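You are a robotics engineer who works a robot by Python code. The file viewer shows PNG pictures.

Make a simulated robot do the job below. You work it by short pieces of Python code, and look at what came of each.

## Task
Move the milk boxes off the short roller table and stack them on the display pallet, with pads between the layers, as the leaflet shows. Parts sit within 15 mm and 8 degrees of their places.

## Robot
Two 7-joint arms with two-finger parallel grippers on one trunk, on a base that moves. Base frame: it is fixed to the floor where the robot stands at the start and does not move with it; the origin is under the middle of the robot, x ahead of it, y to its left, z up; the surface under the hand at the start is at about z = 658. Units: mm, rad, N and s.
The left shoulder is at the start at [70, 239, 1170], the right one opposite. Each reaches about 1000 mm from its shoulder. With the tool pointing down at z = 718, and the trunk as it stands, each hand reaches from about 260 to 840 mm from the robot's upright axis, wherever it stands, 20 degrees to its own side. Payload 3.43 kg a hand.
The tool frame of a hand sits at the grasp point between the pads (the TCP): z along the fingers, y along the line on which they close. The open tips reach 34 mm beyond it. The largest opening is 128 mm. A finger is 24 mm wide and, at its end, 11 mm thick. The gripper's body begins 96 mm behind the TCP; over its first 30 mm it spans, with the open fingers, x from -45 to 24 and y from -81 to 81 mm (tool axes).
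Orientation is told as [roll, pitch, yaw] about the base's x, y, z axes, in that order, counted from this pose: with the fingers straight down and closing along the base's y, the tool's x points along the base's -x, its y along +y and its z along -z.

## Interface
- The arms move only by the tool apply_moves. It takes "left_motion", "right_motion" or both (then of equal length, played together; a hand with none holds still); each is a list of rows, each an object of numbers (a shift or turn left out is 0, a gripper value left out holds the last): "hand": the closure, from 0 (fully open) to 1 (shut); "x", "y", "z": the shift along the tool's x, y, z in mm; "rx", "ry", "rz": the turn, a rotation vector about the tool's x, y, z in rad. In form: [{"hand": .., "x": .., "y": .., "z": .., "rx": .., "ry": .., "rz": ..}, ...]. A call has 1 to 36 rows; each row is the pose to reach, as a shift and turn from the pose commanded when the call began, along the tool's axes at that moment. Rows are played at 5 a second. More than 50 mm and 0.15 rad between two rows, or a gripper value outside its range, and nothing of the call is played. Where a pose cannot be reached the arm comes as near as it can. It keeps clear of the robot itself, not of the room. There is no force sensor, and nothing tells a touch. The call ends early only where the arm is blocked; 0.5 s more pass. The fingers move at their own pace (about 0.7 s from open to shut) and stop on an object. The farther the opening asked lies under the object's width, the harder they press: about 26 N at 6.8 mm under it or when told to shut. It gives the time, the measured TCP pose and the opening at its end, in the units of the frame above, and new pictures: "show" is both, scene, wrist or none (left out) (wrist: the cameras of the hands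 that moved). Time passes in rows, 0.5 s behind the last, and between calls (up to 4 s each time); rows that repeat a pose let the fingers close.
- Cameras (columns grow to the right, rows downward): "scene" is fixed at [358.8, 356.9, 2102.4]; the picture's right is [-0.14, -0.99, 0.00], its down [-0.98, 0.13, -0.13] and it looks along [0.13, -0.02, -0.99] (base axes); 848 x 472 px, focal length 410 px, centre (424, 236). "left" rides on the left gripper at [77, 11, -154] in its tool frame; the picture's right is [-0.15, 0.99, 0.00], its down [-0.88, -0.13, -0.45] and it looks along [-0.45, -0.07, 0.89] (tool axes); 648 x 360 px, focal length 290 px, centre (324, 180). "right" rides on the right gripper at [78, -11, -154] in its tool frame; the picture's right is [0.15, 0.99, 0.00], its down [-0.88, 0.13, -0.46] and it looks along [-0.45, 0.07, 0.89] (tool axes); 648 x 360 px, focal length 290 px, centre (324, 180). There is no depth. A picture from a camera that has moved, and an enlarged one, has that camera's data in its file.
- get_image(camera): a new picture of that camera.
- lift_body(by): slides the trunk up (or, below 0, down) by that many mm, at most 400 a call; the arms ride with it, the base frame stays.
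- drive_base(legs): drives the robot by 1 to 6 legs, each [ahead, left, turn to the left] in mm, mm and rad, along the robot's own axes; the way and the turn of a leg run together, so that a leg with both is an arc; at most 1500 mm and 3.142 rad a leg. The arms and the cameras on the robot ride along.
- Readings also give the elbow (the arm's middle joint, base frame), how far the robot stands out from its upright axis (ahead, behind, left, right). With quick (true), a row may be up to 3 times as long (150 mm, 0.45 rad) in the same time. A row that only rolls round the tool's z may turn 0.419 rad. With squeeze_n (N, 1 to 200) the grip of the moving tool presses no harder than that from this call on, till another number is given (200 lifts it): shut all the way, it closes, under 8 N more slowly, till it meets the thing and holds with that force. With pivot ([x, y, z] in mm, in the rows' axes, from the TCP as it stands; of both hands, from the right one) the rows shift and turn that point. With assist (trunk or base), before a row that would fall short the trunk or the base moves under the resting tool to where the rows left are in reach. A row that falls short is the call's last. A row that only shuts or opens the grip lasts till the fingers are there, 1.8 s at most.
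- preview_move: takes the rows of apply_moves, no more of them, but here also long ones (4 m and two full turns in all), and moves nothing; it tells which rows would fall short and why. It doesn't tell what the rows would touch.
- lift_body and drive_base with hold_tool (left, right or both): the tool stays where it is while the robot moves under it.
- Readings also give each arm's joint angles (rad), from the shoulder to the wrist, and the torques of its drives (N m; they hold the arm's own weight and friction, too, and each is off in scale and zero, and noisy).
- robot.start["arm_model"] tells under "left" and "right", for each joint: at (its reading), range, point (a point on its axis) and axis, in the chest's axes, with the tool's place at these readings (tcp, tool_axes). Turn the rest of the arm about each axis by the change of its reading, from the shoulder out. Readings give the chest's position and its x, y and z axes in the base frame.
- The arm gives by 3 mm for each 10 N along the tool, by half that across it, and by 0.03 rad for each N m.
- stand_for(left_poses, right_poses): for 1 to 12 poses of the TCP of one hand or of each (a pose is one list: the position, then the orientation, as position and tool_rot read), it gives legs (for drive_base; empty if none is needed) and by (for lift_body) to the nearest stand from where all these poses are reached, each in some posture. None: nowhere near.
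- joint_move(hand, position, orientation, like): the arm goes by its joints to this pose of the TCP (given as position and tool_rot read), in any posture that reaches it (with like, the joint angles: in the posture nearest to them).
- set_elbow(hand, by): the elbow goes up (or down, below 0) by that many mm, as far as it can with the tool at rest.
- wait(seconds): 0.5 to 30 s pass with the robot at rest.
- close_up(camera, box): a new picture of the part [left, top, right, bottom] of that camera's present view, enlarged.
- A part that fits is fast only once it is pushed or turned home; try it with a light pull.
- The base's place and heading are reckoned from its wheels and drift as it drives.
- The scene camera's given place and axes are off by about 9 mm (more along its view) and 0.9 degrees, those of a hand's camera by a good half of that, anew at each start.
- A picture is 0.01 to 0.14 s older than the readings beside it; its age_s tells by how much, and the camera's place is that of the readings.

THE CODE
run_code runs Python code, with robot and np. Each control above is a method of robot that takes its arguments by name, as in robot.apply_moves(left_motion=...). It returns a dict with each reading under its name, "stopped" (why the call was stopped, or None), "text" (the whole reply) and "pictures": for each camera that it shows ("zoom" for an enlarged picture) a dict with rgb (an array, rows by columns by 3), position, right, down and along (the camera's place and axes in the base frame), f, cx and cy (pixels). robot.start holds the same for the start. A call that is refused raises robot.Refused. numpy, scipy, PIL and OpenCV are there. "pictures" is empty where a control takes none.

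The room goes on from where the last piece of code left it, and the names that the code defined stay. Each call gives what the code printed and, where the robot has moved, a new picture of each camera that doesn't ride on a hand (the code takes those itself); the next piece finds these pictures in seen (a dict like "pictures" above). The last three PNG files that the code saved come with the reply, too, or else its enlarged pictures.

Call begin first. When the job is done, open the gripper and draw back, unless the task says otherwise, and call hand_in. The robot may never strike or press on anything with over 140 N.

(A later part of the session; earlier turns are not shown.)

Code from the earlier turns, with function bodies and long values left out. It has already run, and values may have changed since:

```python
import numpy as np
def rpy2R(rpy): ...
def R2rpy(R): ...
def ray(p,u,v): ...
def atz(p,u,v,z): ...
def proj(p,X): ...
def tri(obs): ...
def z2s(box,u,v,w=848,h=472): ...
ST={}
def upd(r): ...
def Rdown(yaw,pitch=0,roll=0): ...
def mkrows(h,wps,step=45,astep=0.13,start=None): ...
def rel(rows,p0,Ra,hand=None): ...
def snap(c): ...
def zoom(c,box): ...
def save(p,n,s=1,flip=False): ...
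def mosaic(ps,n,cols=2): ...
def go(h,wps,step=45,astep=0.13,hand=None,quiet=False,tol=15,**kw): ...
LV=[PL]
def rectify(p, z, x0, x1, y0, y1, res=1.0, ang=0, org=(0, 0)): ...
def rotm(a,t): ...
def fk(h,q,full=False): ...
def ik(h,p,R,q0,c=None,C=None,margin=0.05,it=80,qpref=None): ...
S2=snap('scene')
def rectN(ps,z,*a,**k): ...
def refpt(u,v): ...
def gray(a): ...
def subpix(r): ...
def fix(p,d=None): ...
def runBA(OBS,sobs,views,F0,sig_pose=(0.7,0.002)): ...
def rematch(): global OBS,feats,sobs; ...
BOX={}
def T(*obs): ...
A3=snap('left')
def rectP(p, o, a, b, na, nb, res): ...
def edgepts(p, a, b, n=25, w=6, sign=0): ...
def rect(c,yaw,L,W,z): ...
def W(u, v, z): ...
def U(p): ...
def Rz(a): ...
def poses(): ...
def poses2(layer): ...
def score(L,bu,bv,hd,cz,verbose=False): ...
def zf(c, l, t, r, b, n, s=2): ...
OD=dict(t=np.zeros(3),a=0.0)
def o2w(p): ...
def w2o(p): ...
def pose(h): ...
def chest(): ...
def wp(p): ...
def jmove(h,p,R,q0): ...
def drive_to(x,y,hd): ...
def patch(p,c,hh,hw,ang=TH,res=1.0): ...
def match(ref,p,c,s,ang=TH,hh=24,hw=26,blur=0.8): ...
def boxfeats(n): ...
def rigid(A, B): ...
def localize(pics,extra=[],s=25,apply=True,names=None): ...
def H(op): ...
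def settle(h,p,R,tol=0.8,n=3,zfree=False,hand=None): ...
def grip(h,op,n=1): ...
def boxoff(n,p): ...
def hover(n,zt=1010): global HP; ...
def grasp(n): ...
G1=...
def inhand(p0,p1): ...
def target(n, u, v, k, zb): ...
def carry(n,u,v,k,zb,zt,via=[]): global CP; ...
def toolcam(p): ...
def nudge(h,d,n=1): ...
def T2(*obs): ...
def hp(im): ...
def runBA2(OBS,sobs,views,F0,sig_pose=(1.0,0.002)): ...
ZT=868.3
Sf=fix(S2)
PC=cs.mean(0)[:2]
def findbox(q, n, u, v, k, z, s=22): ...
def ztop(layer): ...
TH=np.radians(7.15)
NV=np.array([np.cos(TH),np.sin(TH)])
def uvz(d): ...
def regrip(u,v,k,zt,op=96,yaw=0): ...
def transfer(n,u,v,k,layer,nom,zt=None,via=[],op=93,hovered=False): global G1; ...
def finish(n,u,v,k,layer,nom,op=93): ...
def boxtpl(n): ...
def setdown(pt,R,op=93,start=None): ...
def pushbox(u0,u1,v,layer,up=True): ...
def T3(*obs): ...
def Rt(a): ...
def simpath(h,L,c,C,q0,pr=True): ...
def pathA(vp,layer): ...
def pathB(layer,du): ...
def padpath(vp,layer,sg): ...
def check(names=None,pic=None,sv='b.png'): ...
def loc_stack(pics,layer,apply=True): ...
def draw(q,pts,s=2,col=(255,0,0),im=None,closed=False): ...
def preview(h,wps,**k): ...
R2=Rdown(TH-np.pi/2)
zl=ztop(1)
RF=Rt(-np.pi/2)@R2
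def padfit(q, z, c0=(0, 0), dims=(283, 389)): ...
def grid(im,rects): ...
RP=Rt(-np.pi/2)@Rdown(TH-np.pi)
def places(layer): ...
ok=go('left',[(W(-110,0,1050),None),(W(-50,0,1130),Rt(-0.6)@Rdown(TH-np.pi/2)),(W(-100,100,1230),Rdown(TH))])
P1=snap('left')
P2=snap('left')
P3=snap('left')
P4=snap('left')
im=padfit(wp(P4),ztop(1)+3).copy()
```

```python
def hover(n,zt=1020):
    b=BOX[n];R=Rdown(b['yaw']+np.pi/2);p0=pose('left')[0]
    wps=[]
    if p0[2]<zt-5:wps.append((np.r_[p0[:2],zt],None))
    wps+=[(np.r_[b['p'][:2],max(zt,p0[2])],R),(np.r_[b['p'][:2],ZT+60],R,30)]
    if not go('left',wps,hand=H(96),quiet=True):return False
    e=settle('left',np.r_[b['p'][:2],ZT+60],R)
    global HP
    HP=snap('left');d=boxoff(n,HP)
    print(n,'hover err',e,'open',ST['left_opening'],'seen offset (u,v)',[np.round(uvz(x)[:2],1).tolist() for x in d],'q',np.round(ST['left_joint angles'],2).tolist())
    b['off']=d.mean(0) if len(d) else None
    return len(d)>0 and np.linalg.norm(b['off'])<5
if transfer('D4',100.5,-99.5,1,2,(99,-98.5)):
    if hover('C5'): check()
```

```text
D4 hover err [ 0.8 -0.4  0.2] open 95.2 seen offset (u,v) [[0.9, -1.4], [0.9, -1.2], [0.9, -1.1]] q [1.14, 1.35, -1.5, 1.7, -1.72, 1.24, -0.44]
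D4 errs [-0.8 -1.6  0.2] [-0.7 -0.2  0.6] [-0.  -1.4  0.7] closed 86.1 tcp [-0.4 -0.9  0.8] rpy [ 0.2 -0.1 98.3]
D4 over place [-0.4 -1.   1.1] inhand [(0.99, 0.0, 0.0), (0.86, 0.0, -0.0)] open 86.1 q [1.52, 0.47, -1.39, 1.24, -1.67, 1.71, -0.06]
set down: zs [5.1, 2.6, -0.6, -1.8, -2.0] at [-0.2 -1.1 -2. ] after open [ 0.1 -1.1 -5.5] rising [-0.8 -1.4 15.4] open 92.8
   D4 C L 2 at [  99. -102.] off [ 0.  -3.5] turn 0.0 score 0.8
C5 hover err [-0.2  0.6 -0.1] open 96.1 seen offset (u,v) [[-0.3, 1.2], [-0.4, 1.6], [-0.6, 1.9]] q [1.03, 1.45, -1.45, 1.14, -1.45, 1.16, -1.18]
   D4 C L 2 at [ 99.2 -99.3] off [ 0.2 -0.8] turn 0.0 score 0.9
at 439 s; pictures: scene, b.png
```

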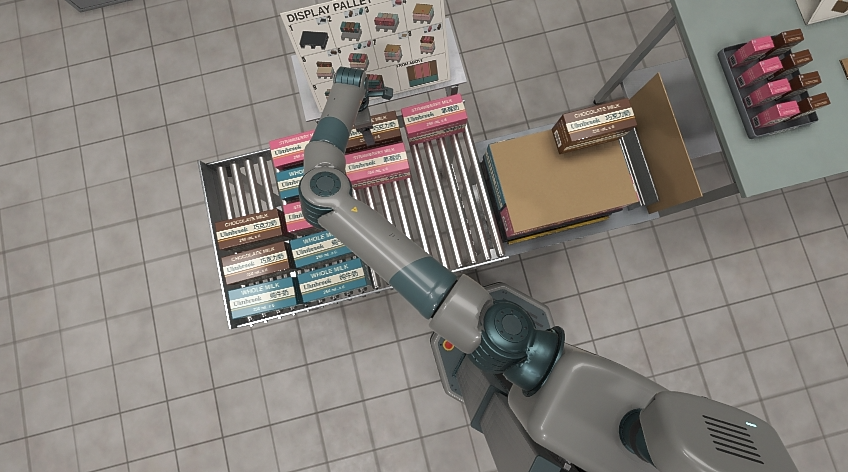

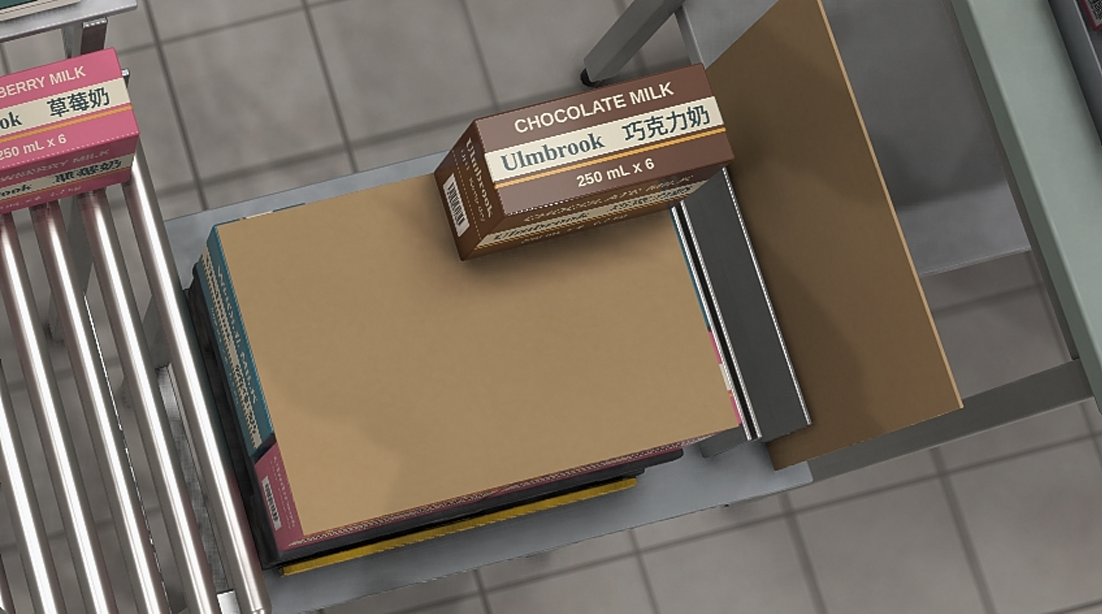

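```python
if transfer('C5',100.5,100.5,1,2,(99,98.5),hovered=True):
    if hover('C4'): check()
```

```text
C5 errs [1.1 0.4 1.1] [-0.2  0.1  0.9] [ 0.5 -0.3 -1.2] closed 86.0 tcp [ 0.6 -0.4 -1.2] rpy [-0.2 -0.1 95.8]
C5 over place [0.7 0.4 1.1] inhand [(0.96, -0.0, 0.4), (0.76, 0.1, 0.1)] open 86.0 q [1.4, 0.93, -1.24, 1.78, -1.64, 1.78, 0.0]
set down: zs [2.3, 0.0, -0.7] at [-0.3 -0.6 -0.7] after open [ 0.8  0.  -2.9] rising [-0.4 -0.5 12.3] open 92.8
   C5 C L 2 at [100.2 100.1] off [1.2 1.6] turn 0.0 score 0.83
C4 hover err [-1.2  0.5  1.2] open 96.0 seen offset (u,v) [[1.4, 1.4], [1.7, 1.5], [1.8, 1.5]] q [0.98, 1.67, -1.52, 1.61, -1.54, 1.03, -0.92]
   D4 C L 2 at [ 99.2 -99.3] off [ 0.2 -0.8] turn 0.0 score 0.9
   C5 C L 2 at [100.3 101.6] off [1.3 3.1] turn 0.0 score 0.94
at 470 s; pictures: scene, b.png
```

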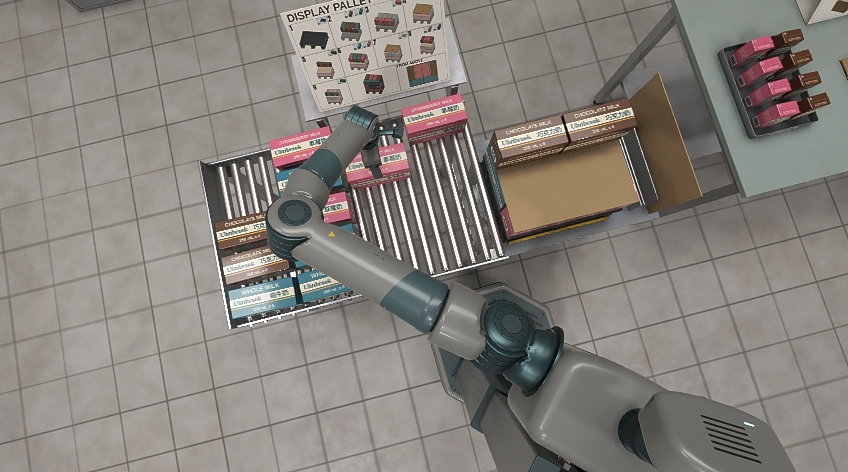

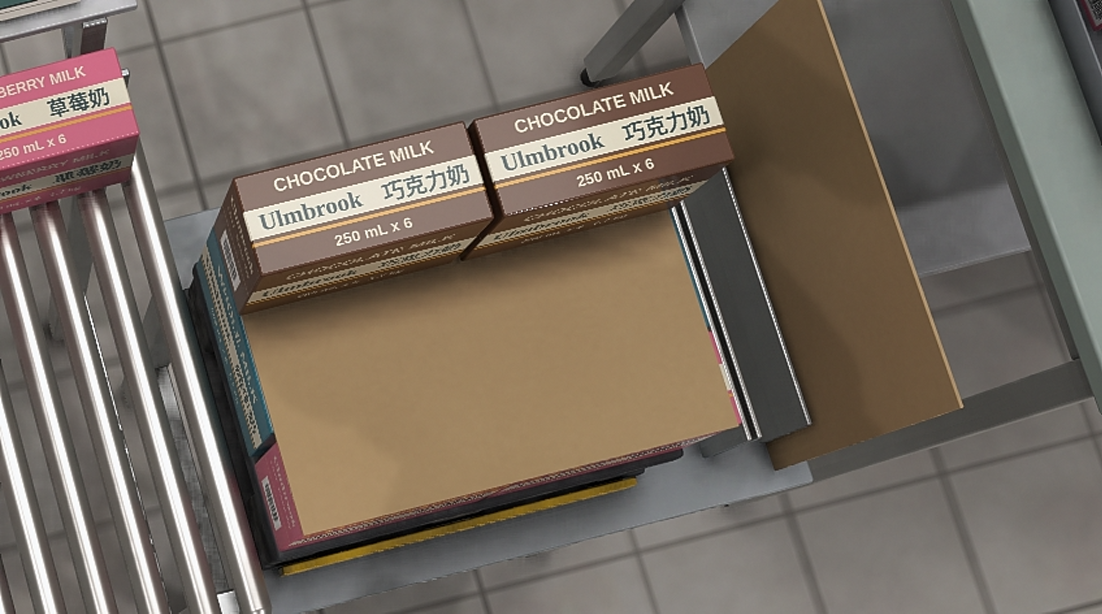

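```python
if transfer('C4',-46.5,-155.5,0,2,(-44,-153),hovered=True) and transfer('B4',-46.5,-52.5,0,2,(-44,-51)):
    if hover('B2'): check()
```

```text
C4 errs [-0.8  0.2 -0.1] [ 0.1 -0.8 -0.1] [ 0.1  0.8 -0.8] closed 85.7 tcp [ 0.1  0.5 -1.1] rpy [-0.  -0.7 95.5]
C4 over place [-2.2 -1.8 -0.1] inhand [(0.96, 0.0, 0.0), (0.76, 0.1, -0.0)] open 85.7 q [1.52, 0.32, -1.4, 1.45, -1.64, 1.72, -1.27]
set down: zs [1.8, -2.0, -2.3] at [ 0.3  1.3 -2.3] after open [-1.   1.8 -3. ] rising [ 1.2  0.1 14.2] open 93.0
   C4 S L 2 at [ -47.1 -153.8] off [-3.1 -0.8] turn -0.5 score 0.71
B4 hover err [-0.6 -0.8  0.1] open 96.0 seen offset (u,v) [[-1.1, -0.2], [-1.1, -0.3], [-1.1, -0.2]] q [1.34, 1.8, -1.97, 1.19, -1.26, 1.03, -1.53]
B4 errs [-0.4 -1.8  0.1] [ 0.6  2.3 -1.6] [-0.3 -0.4 -0.8] closed 85.8 tcp [-0.9  1.3 -0.5] rpy [-0.1 -0.2 96.3]
B4 over place [0.1 2.1 0.4] inhand [(0.93, 0.1, 0.0), (0.83, 0.1, -0.0)] open 85.8 q [1.48, 0.55, -1.36, 1.8, -1.61, 1.74, -1.16]
set down: zs [3.6, -1.5, -1.9] at [-0.9  0.2 -1.9] after open [ 0.   0.7 -3.3] rising [ 1.6 -0.2 14.9] open 92.9
   B4 W L 2 at [-46.  -51.7] off [-2.  -0.7] turn -0.5 score 0.79
B2 hover err [-1.4  0.9 -1.4] open 96.1 seen offset (u,v) [[0.2, 0.3], [0.2, 0.2], [0.2, 0.4]] q [1.63, 2.35, -2.04, 1.84, -1.74, 1.17, -1.26]
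   D4 C L 2 at [ 99.2 -99.3] off [ 0.2 -0.8] turn 0.0 score 0.9
   C5 C L 2 at [100.3 101.6] off [1.3 3.1] turn 0.0 score 0.94
   C4 S L 2 at [ -46.4 -153.9] off [-2.4 -0.9] turn -0.5 score 0.88
   B4 W L 2 at [-45.2 -50. ] off [-1.2  1. ] turn -0.5 score 0.93
at 540 s; pictures: scene, b.png
```

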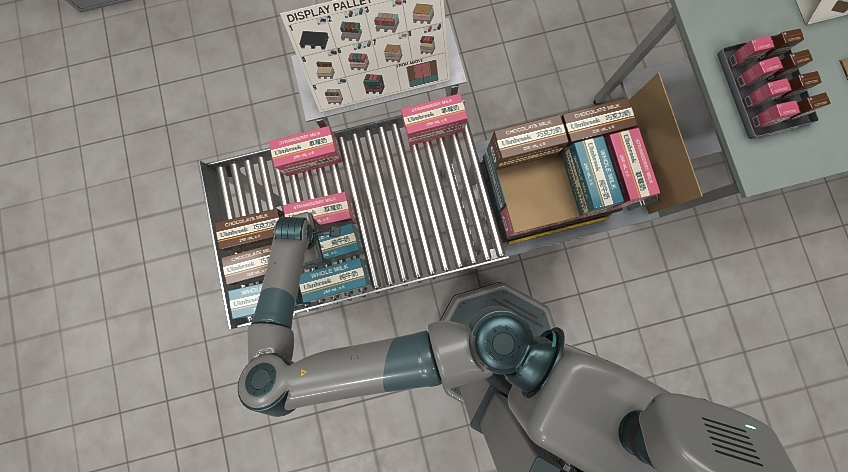

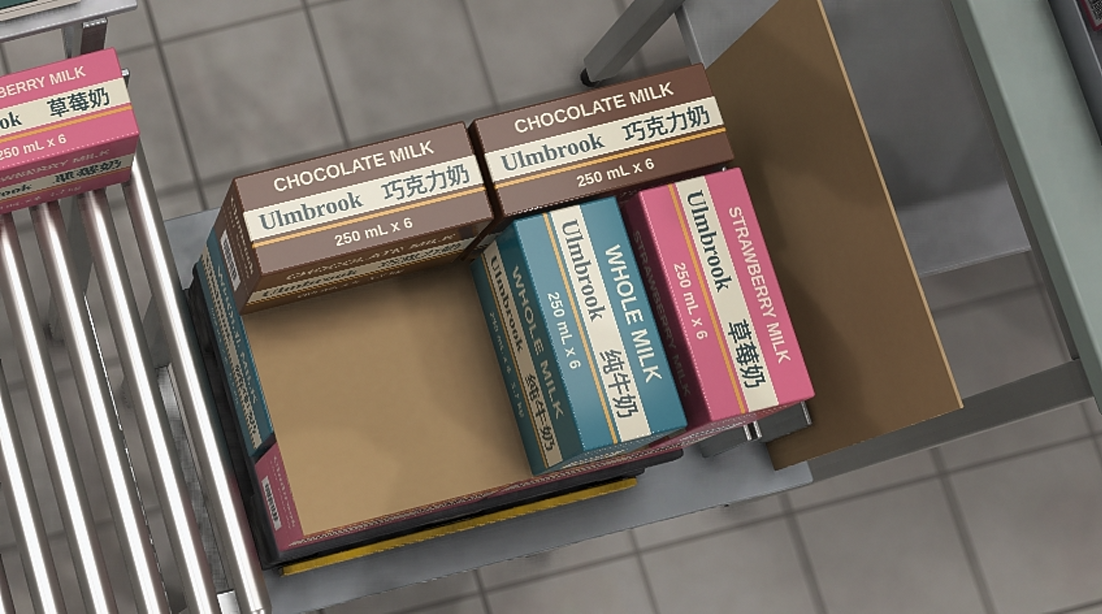

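```python
def carry(n,u,v,k,zb,zt,via=[]):
    p0,R0_=pose('left');pt,R=target(n,u,v,k,zb)
    wps=[(np.r_[p0[:2],1012],R0_,25)]
    if zt>1012 and not via:wps.append((np.r_[p0[:2],zt],R0_,35))
    wps+=[(W(a,b,zt if c is None else c),None,35) for a,b,c in via]+[(np.r_[pt[:2],zt],R,35)]
    if not go('left',wps,astep=0.11,quiet=True):return False
    e=settle('left',np.r_[pt[:2],zt],R)
    global CP
    CP=snap('left');print(n,'over place',e,'inhand',inhand(G1,CP),'open',ST['left_opening'],'q',np.round(ST['left_joint angles'],2).tolist())
    return True
p0=pose('left')[0]
preview('left',[(np.r_[p0[:2],1012],None),(W(70,620,1070),None),(W(70,380,1121),None),(W(-46,52,1121),Rdown(TH))])
if transfer('B2',-46.5,51.5,0,2,(-44,51),via=[(70,620,1070),(70,380,None)],hovered=True):
    if hover('D5'): check()
```

```text
26 every row is in reach
B2 errs [-0.3 -0.4  0.6] [-1.  -0.  -0.4] [ 1.1  1.6 -0.3] closed 85.9 tcp [ 0.6  1.5 -0.3] rpy [ 0.1  0.2 99.1]
B2 over place [ 0.6 -0.6  0.9] inhand [(0.95, 0.0, -0.0), (0.78, 0.1, -0.0)] open 85.9 q [1.54, 0.79, -1.45, 2.06, -1.53, 1.67, -1.11]
set down: zs [4.1, -0.5, -2.4, -2.5] at [ 0.2  0.5 -2.5] after open [-0.1 -0.5 -4.7] rising [-0.   0.4 14.2] open 93.1
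   B2 W L 2 at [-46.6  52.8] off [-2.6  1.8] turn 0.5 score 0.8
D5 hover err [ 2.5 -0.5 -2.2] open 96.1 seen offset (u,v) [[-0.2, -0.0], [-0.2, 0.2], [-0.2, 0.4]] q [1.23, 1.18, -1.53, 1.22, -1.6, 1.27, -0.77]
   D4 C L 2 at [ 99.1 -99.3] off [ 0.1 -0.8] turn 0.0 score 0.9
   C5 C L 2 at [100.2 101.6] off [1.2 3.1] turn 0.0 score 0.95
   C4 S L 2 at [ -46.5 -153.9] off [-2.5 -0.9] turn -0.5 score 0.87
   B4 W L 2 at [-45.3 -50. ] off [-1.3  1. ] turn -0.5 score 0.93
   B2 W L 2 at [-46.6  53.3] off [-2.6  2.3] turn 0.0 score 0.88
at 574 s; pictures: scene, b.png
```

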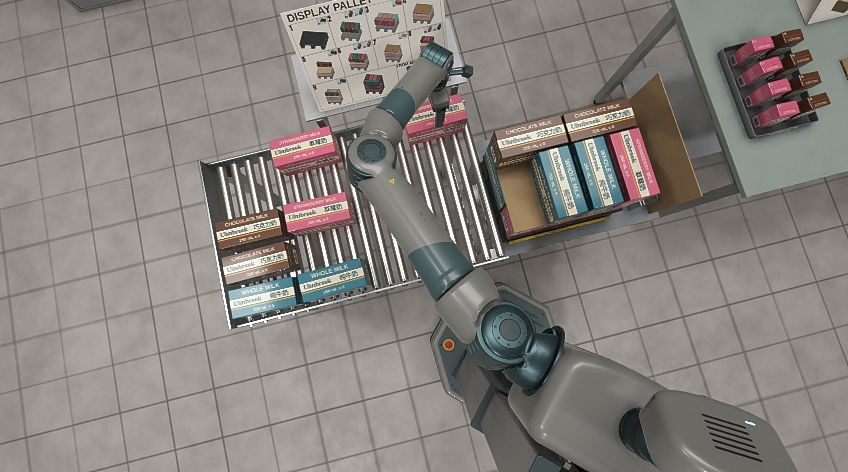

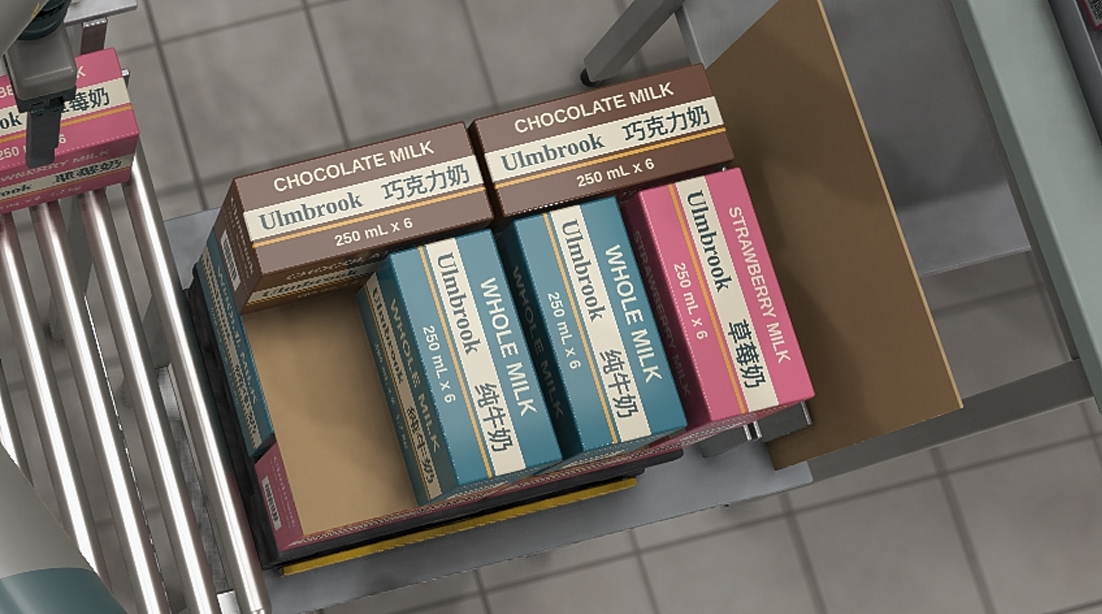

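```python
if transfer('D5',-46.5,155.5,0,2,(-44,153),hovered=True):
    go('left',[(W(0,250,1150),None),(W(50,520,1150),Rdown(TH+np.pi/2))]);check()
```

```text
D5 errs [ 0.7  0.3 -1.2] [-0.2 -2.6 -0.5] [ 0.1 -1.1 -1. ] closed 85.8 tcp [-0.3 -0.6 -0.8] rpy [ 0.  -0.3 97.6]
D5 over place [ 0.8 -0.5 -0. ] inhand [(0.88, 0.0, 0.0), (0.9, -0.0, 0.0)] open 85.8 q [1.52, 1.04, -1.43, 2.29, -1.52, 1.66, -1.14]
set down: zs [3.3, 0.5, -0.8, -2.1, -2.1] at [-0.2  0.6 -2.1] after open [ 0.7  0.7 -5.2] rising [ 0.1  3.1 15.1] open 92.8
   D5 S L 2 at [-48.4 157.4] off [-4.4  4.4] turn -0.5 score 0.7
left at [ 651.2  420.8 1150. ] rpy [ 0.3  0.  97.4] err [-2.1 -1.5 -0. ] open 92.8
   D4 C L 2 at [ 99.1 -99.3] off [ 0.1 -0.8] turn 0.0 score 0.9
   C5 C L 2 at [100.2 101.6] off [1.2 3.1] turn 0.0 score 0.94
   C4 S L 2 at [ -46.5 -153.8] off [-2.5 -0.8] turn -0.5 score 0.86
   B4 W L 2 at [-45.3 -50. ] off [-1.3  1. ] turn -0.5 score 0.93
   B2 W L 2 at [-46.5  53.4] off [-2.5  2.4] turn 0.0 score 0.86
   D5 S L 2 at [-47.3 157.7] off [-3.3  4.7] turn 0.0 score 0.86
at 602 s; pictures: scene, b.png
```

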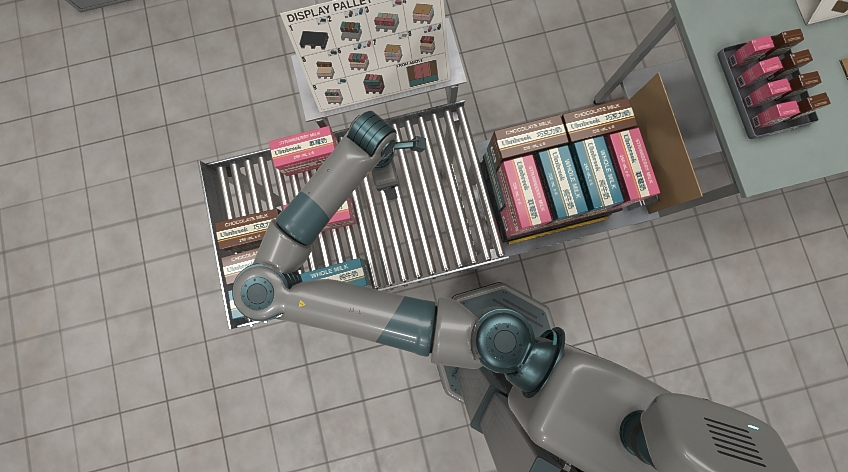

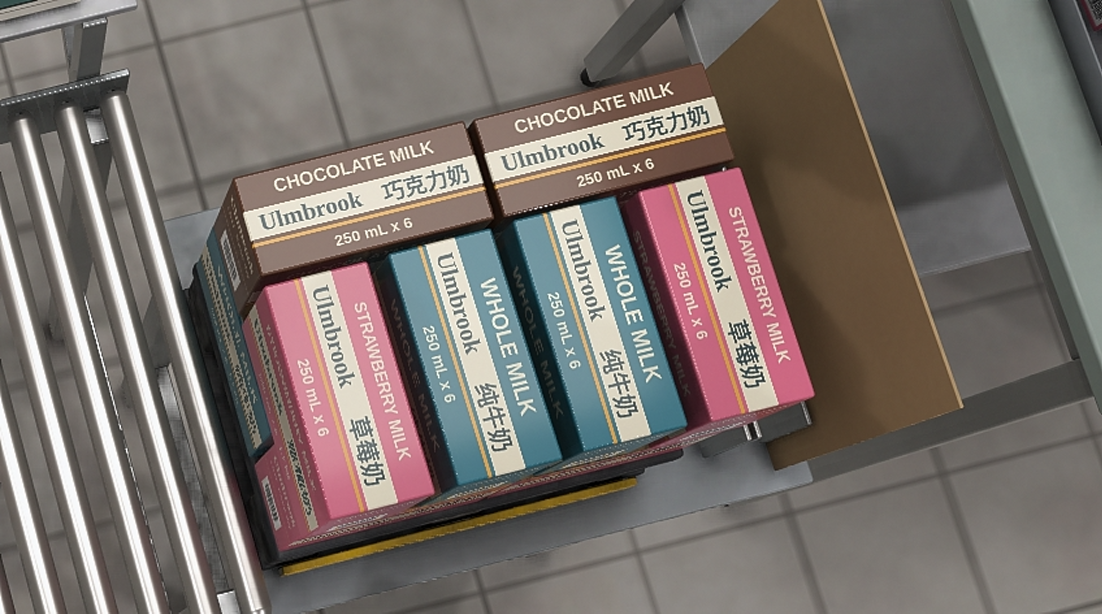

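```python
L=padpath(-335.5,2,-1);c=W(-755,-240,1350)
simpath('left',L[:2]+[(W(17,-335.5,1200),Rdown(TH))],c,Rz(-0.2),[1.3,0.3,-1.3,1.2,1.3,-1.6,1.2])
simpath('left',L[2:],W(-755,-240,1450),Rz(-0.2),[1.5,0.3,-1.3,1.0,1.3,-1.8,1.0])
go('left',[(W(80,400,1230),None)],hand=0)
upd(robot.lift_body(by=1380-ST['chest position'][2]))
b=W(-755,260,0);drive_to(b[0],b[1],-0.62)
b=W(-755,-240,0);drive_to(b[0],b[1],-0.2)
print(uvz(pose('left')[0]-np.r_[PC,0]),ST['left_joint angles'],uvz(pose('right')[0]-np.r_[PC,0]))
```

```text
[  17.  -335.5 1010. ] [1.32, 0.3, -1.33, 0.97, 1.28, -1.57, 0.97] 0.1 0.0 elbow [-200.   -76.1 1255.5]
    [  17.  -335.5  942. ] [1.24, 0.26, -1.35, 0.87, 1.25, -1.47, 0.92] 0.0 0.0 elbow [-210.4  -89.2 1222.9]
    [  17.  -335.5 1200. ] [1.56, 0.3, -1.26, 0.99, 1.39, -1.82, 0.99] 0.0 0.0 elbow [-189.6  -79.4 1357.9]
    [  17.  -335.5 1286.5] [1.53, 0.3, -1.24, 1.0, 1.37, -1.82, 0.99] 0.0 0.0 elbow [-189.4  -78.6 1447. ]
    [   0.   -80.  1286.5] [1.45, 0.84, -1.17, 1.43, 1.45, -1.87, 0.88] 0.0 0.0 elbow [-230.3  149.1 1428.5]
    [   0.     0.  1286.5] [1.47, 0.98, -1.21, 1.44, 1.48, -1.84, -0.81] 0.1 0.0 elbow [-258.8  200.1 1436.8]
    [ -30.    -0.  1263.5] [1.32, 1.22, -1.21, 2.0, 1.11, -1.48, -0.5] 0.0 0.0 elbow [-327.4  279.1 1420.4]
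    [ -80.    -0.  1183.5] [0.96, 1.33, -1.37, 2.34, 0.18, -1.29, 0.04] 0.1 0.0 elbow [-379.7  314.8 1382.4]
    [-130.    -0.  1063.5] [0.52, 1.1, -1.57, 2.04, -0.96, -1.55, 0.54] 0.1 0.0 elbow [-392.8  275.  1258.4]
    [-180.     0.  1023.5] [0.43, 1.05, -1.62, 2.0, -1.06, -1.64, 0.57] 0.0 0.0 elbow [-408.6  267.3 1230.5]
    [-180.     0.   986.5] [0.41, 0.99, -1.63, 1.89, -1.07, -1.63, 0.64] 0.0 0.0 elbow [-411.1  253.4 1210.3]
    [-230.    -0.   986.5] [0.34, 0.98, -1.66, 1.95, -1.14, -1.73, 0.61] 0.0 0.0 elbow [-427.4  257.6 1202.1]
left at [ 701.4  309.  1230.6] rpy [ 0.3  0.  97.5] err [3.4 2.1 0.6] open 128.2
base [-108.5, 59.7, -0.623] None
base [-53.2, -438.5, -0.208] None
[-216.7  150.3 1273.8] [1.567, 1.6, -1.173, 2.042, -1.377, 1.92, -0.34] [-674.7 -931.9 1280.4]
at 611 s; pictures: scene
```

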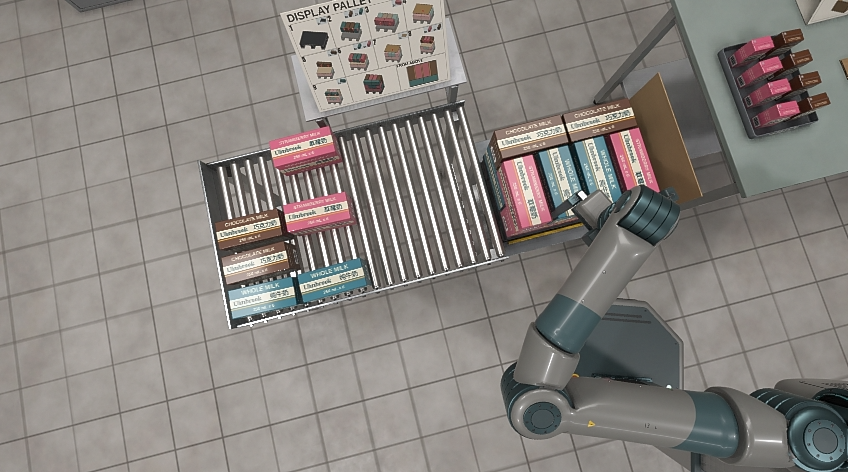

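```python
upd(robot.lift_body(by=1440-ST['chest position'][2]))
if jmove('left',W(-150,60,1320),Rdown(TH),[1.4,1.3,-1.2,1.9,1.65,-1.85,0.9]):
    go('left',[(W(-60,30,1270),Rdown(TH))]);K1=snap('left')
    go('left',[(W(-30,-80,1270),Rdown(TH))]);K2=snap('left')
    loc_stack([K1,K2],2)
    upd(robot.lift_body(by=1350-ST['chest position'][2]))
    go('left',[(W(17,-335.5,1150),Rdown(TH)),(W(17,-335.5,1010),Rdown(TH),30)],hand=H(36));print(settle('left',W(17,-335.5,1010),Rdown(TH)))
    K3=snap('left');print(ST['left_joint angles'])
    save(draw(wp(K3),[W(-100,-335.5,938),W(211,-335.5,938)]),'a.png')
    save(draw(wp(K2),[W(-177,-335.5,938),W(211,-335.5,938)]),'b.png')
```

```text
ik [1.48, 1.34, -1.14, 1.94, 1.68, -1.9, 0.95] 0.0 0.0 elbow [ 273.6  153.1 1444.4]
left [ 512.3  -59.3 1318.8] [1.442, 1.339, -1.087, 1.963, 1.682, -1.909, 0.967] [271.6, 156.9, 1438.5]
left at [ 603.4  -80.8 1270.7] rpy [0.2 0.1 7.1] err [-1.8 -3.2  0.7] open 128.2
left at [ 648.8 -182.9 1269.2] rpy [0.1 0.1 7.1] err [ 0.1  0.1 -0.8] open 128.2
   C5 [ -0.4 -10.1] -0.5 0.86
   B4 [-0.7 -8.2] -0.5 0.85
   B2 [ 0.  -8.8] 0.0 0.85
   D4 [-0.9 -9.3] -0.5 0.89
   C4 [-0.9 -8.1] -0.5 0.73
   B4 [-0.1 -8.6] -1.0 0.79
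shift [-0.6  8.9  0. ] deg 0.294429349705594 res 0.9382449219135862
left at [ 729.6 -430.9 1008.9] rpy [-0.1 -0.1  7.5] err [ 2.5 -0.2 -1.1] open 36.4
[1.5 0.8 2.4]
[1.33, 0.323, -1.34, 1.023, 1.295, -1.58, 1.005]
at 630 s; pictures: scene, a.png, b.png
```

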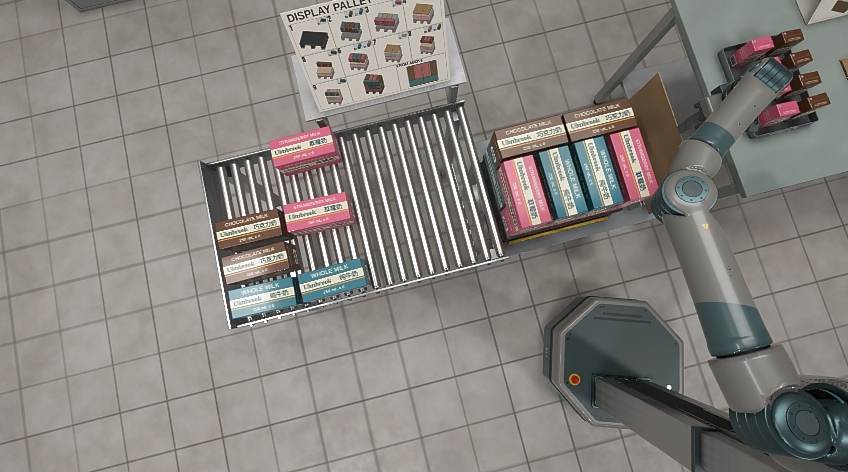

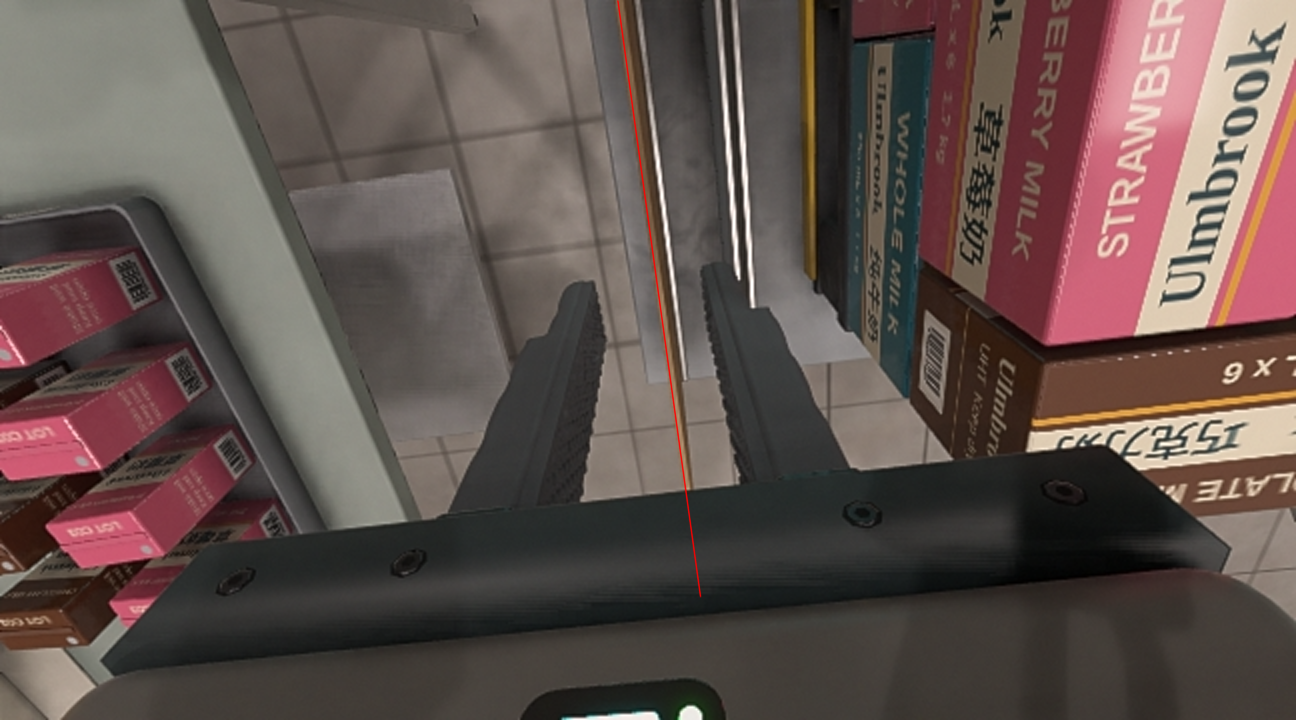

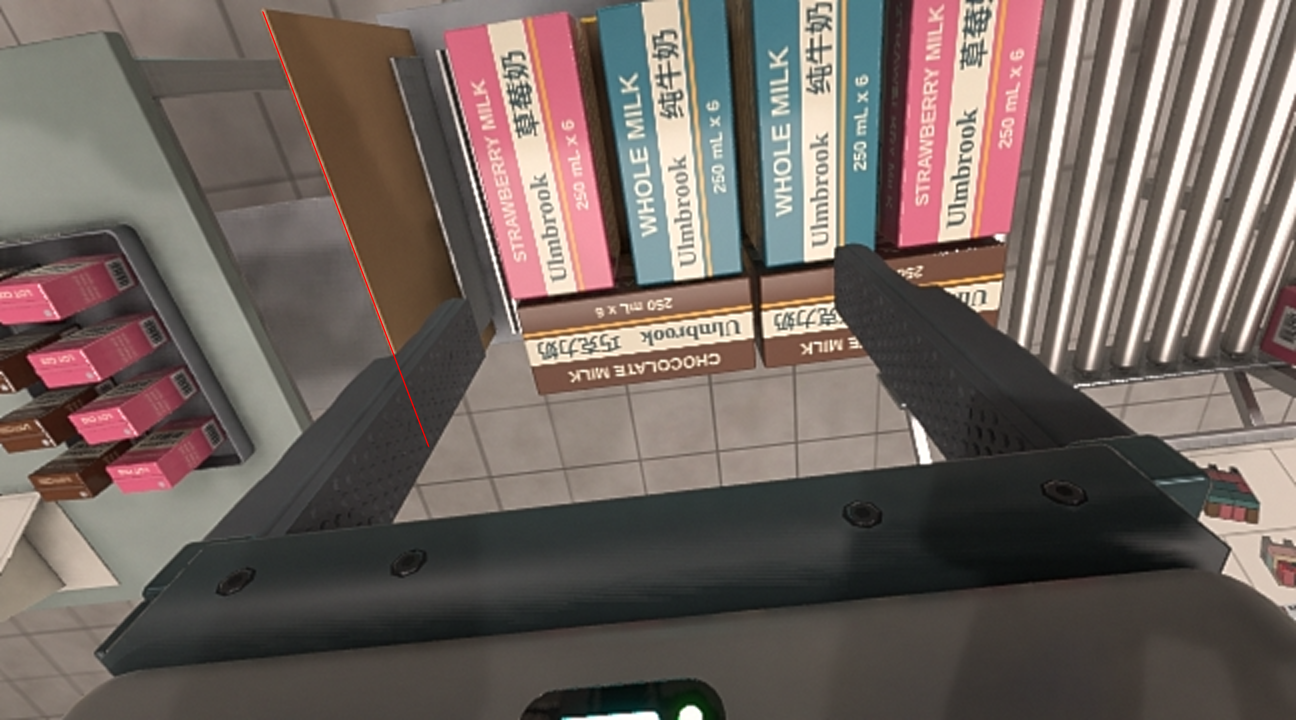

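```python
R1=Rdown(TH)
go('left',[(W(17,-335.3,943),R1,15)]);print(settle('left',W(17,-335.3,943),R1,n=2,tol=1.0))
grip('left',0);print(grip('left',0));PG=pose('left');print(uvz(PG[0]-np.r_[PC,0]))
K4=snap('left')
go('left',[(W(17,-335.3,980),R1,10),(W(17,-335.3,1060),R1,20),(W(17,-335.3,1200),R1,30)])
upd(robot.lift_body(by=1450-ST['chest position'][2]));print(uvz(pose('left')[0]-np.r_[PC,0]),ST['left_opening'])
K5=snap('left');mosaic([K4,K5],'a.png')
```

```text
left at [ 727.6 -431.5  941.9] rpy [-0.2  0.   7.4] err [ 0.6 -1.  -1.1] open 36.4
[ 0.8 -0.6 -0.3]
2.0
[  17.2 -336.3  942.7]
left at [ 727.2 -429.8 1201.1] rpy [-0.3  0.3  6.9] err [0.2 0.7 1.1] open 2.0
[  17.6 -335.5 1300.1] 2.0
at 639 s; pictures: scene, a.png
```

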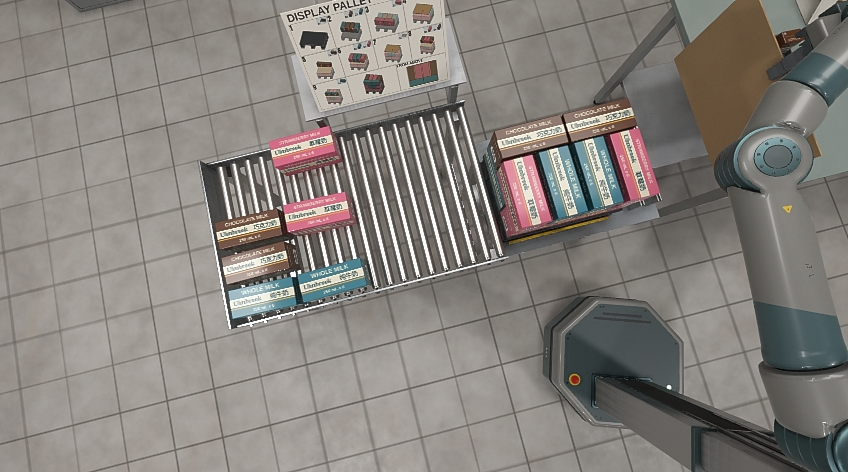

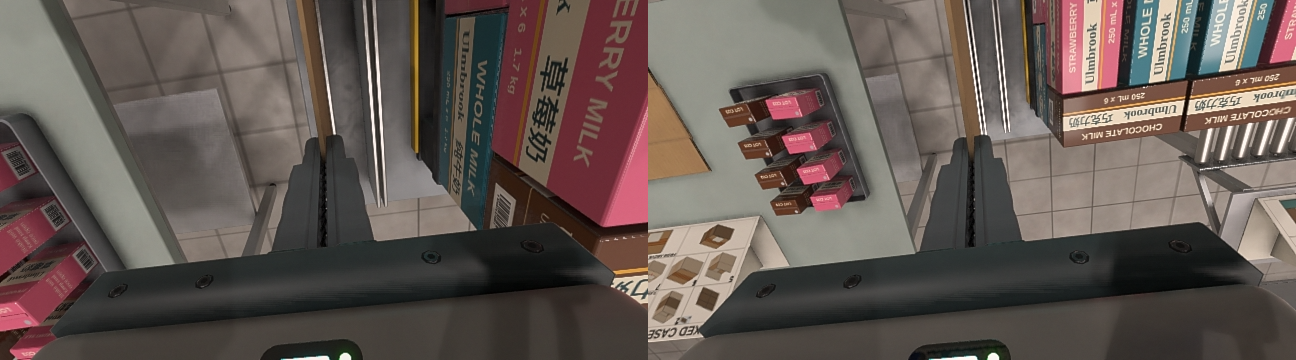

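```python
zl=ztop(2);zh=1302
ok=go('left',[(W(0,-80,zh),R1,35),(W(0,0,zh),R2,35)],astep=0.11);print(ST['left_joint angles'])
wps=[(W(u,0,zl+dz),Rt(-a)@R2) for a,u,dz in[(0.5,-25,292),(1.0,-70,210),(np.pi/2,-125,90),(np.pi/2,-184,45)]]
if ok:
    r=robot.preview_move(left_motion=rel(mkrows('left',wps,30,0.09),*pose('left')));print(r['text'])
    if 'every row' in r['text'] and go('left',wps,astep=0.09,step=30):
        go('left',[(W(-184,-3,zl+22),RF,12)]);print(settle('left',W(-184,-3,zl+22),RF,n=2))
        save(snap('left'),'c.png',2)
        if U(pose('left')[0])[0]<-181.5: go('left',[(W(-184,-3,zl+3),RF,6)])
        K7=zoom('scene',[470,70,720,280]);im=padfit(wp(K7),zl+3).copy()
        save(grid(im,[((142.5,194.5,-142.5,-194.5),(255,0,0))]),'b.png');save(snap('left'),'a.png',2)
```

```text
left at [ 666.3  -99.9 1305.4] rpy [  0.2  -0.1 -82.6] err [-2.2  0.   3.4] open 2.0
[1.553, 1.012, -1.297, 1.473, 1.532, -1.824, -0.785]
every row is in reach
left at [ 487.2 -124.8 1025. ] rpy [ 90.   -0.1 -82.6] err [ 1.3 -2.  -3.5] open 2.0
left at [ 484.9 -124.6 1008.4] rpy [ 89.9  -0.  -83. ] err [-1.3  1.2  2.9] open 2.0
[-0.1  0.3 -0.2]
left at [ 485.2 -125.3  987.5] rpy [ 89.9  -0.1 -82.7] err [-1.   0.5  1. ] open 2.0
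at 653 s; pictures: scene, c.png, b.png, a.png
```

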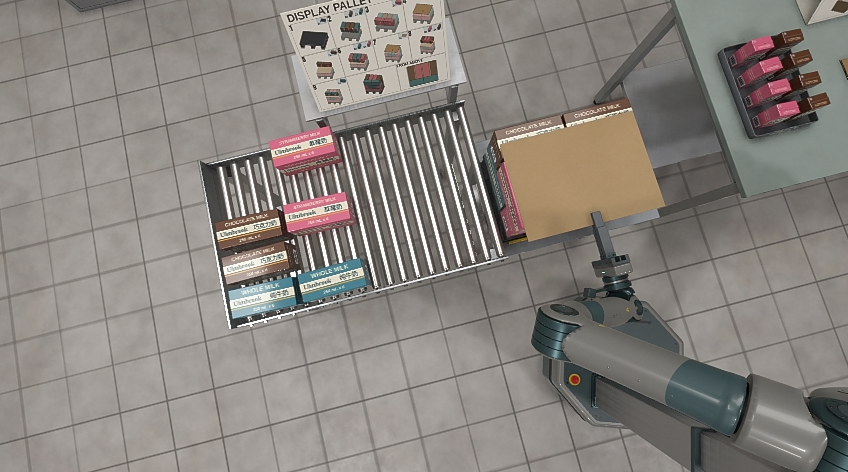

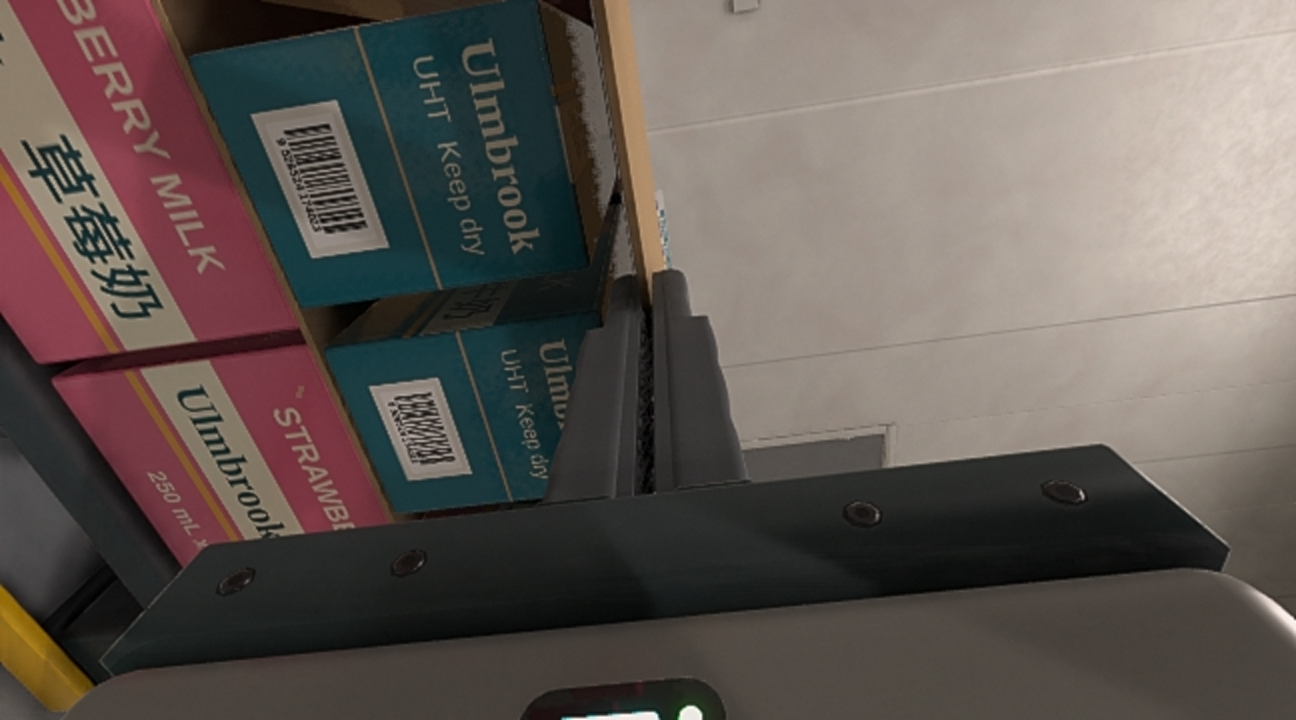

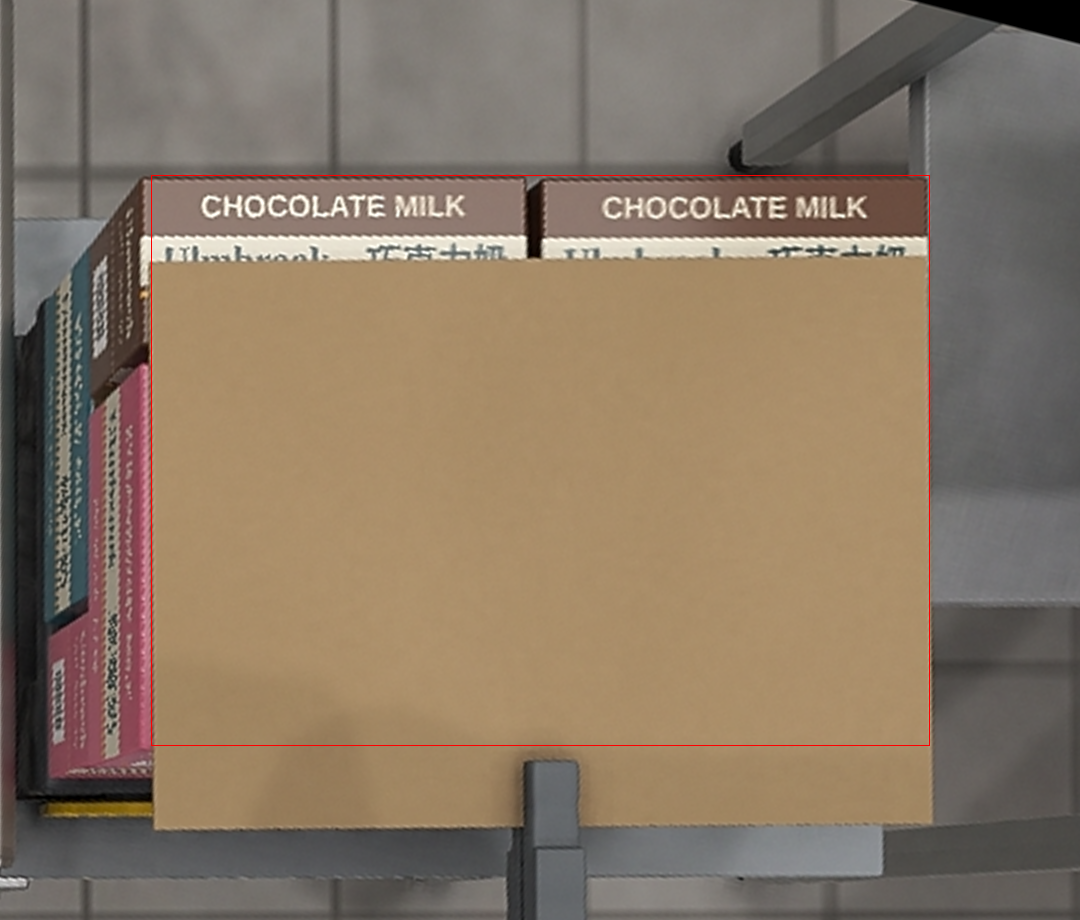

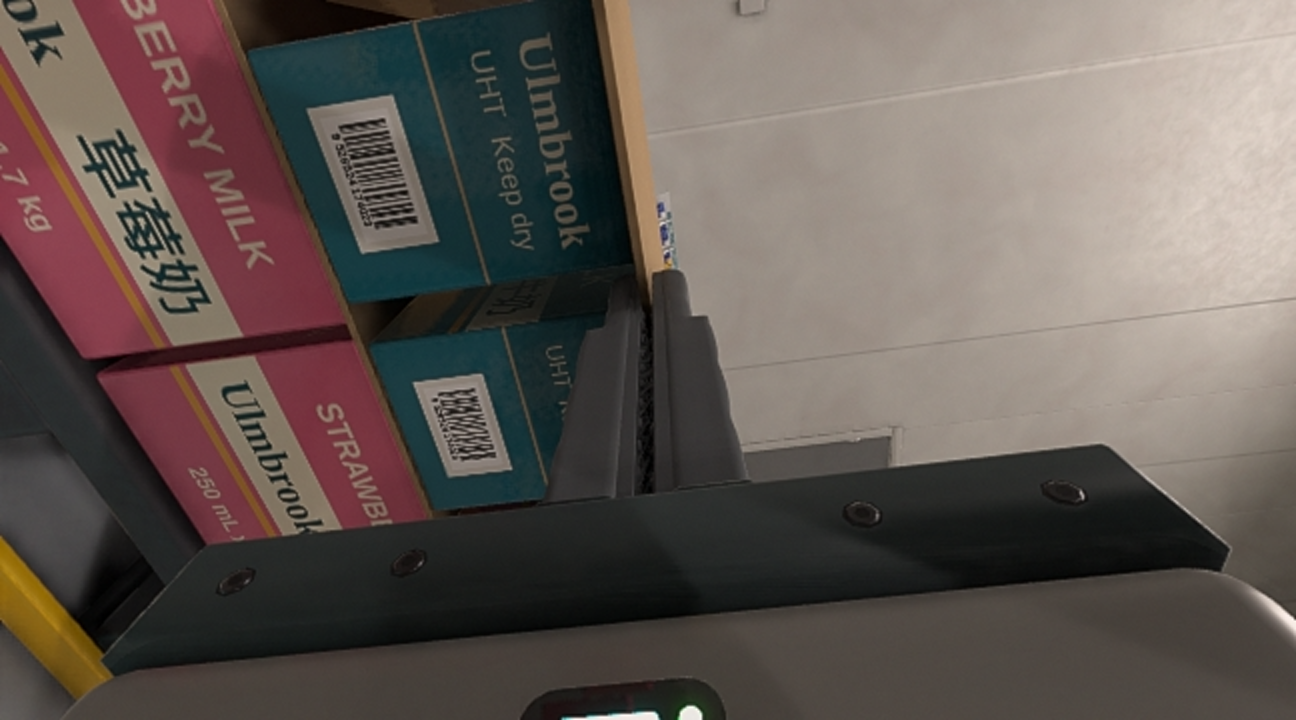

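```python
nudge('left',[0,0,-2.0])
print(grip('left',40,4))
go('left',[(W(-217,-3,zl+2),RF,12),(W(-245,0,zl+2),RF,20)])
ok=go('left',[(W(-242,0,zl+2),RP)],hand=0);print(ST['left_joint angles'])
if ok:
    print(settle('left',W(-230,0,zl+2),RP,n=2))
    go('left',[(W(-182,0,zl+2),RP,5)]);print(uvz(pose('left')[0]-np.r_[PC,0]))
    e=-179.0-U(pose('left')[0])[0]
    if e>1.0: nudge('left',np.r_[NV*min(e-0.5,3),0])
    print(uvz(pose('left')[0]-np.r_[PC,0]))
    go('left',[(W(-225,0,zl+2),RP,15)])
    K7=zoom('scene',[470,70,720,280]);im=padfit(wp(K7),zl+3).copy()
    save(grid(im,[((142.5,194.5,-142.5,-194.5),(255,0,0))]),'b.png');save(snap('left'),'a.png',2)
```

```text
40.1
left at [ 425.2 -132.8  985.3] rpy [ 90.1   0.1 -82.7] err [-0.1 -2.3 -0.2] open 40.1
left at [ 427.3 -129.1  986.1] rpy [120.3  89.9 -52.5] err [-1.   1.   0.6] open 127.6
[0.342, 0.979, -1.714, 1.95, -1.155, -1.778, -0.946]
[-1.6  0.2  1. ]
left at [ 486.7 -121.9  986. ] rpy [-40.4  89.9 146.8] err [-1.2  0.6  0.5] open 127.6
[-183.1    0.8  986. ]
[-180.6    0.3  984.9]
left at [ 447.  -128.   985.9] rpy [-33.7  90.  153.5] err [ 1.8 -0.1  0.4] open 127.6
at 665 s; pictures: scene, b.png, a.png
```

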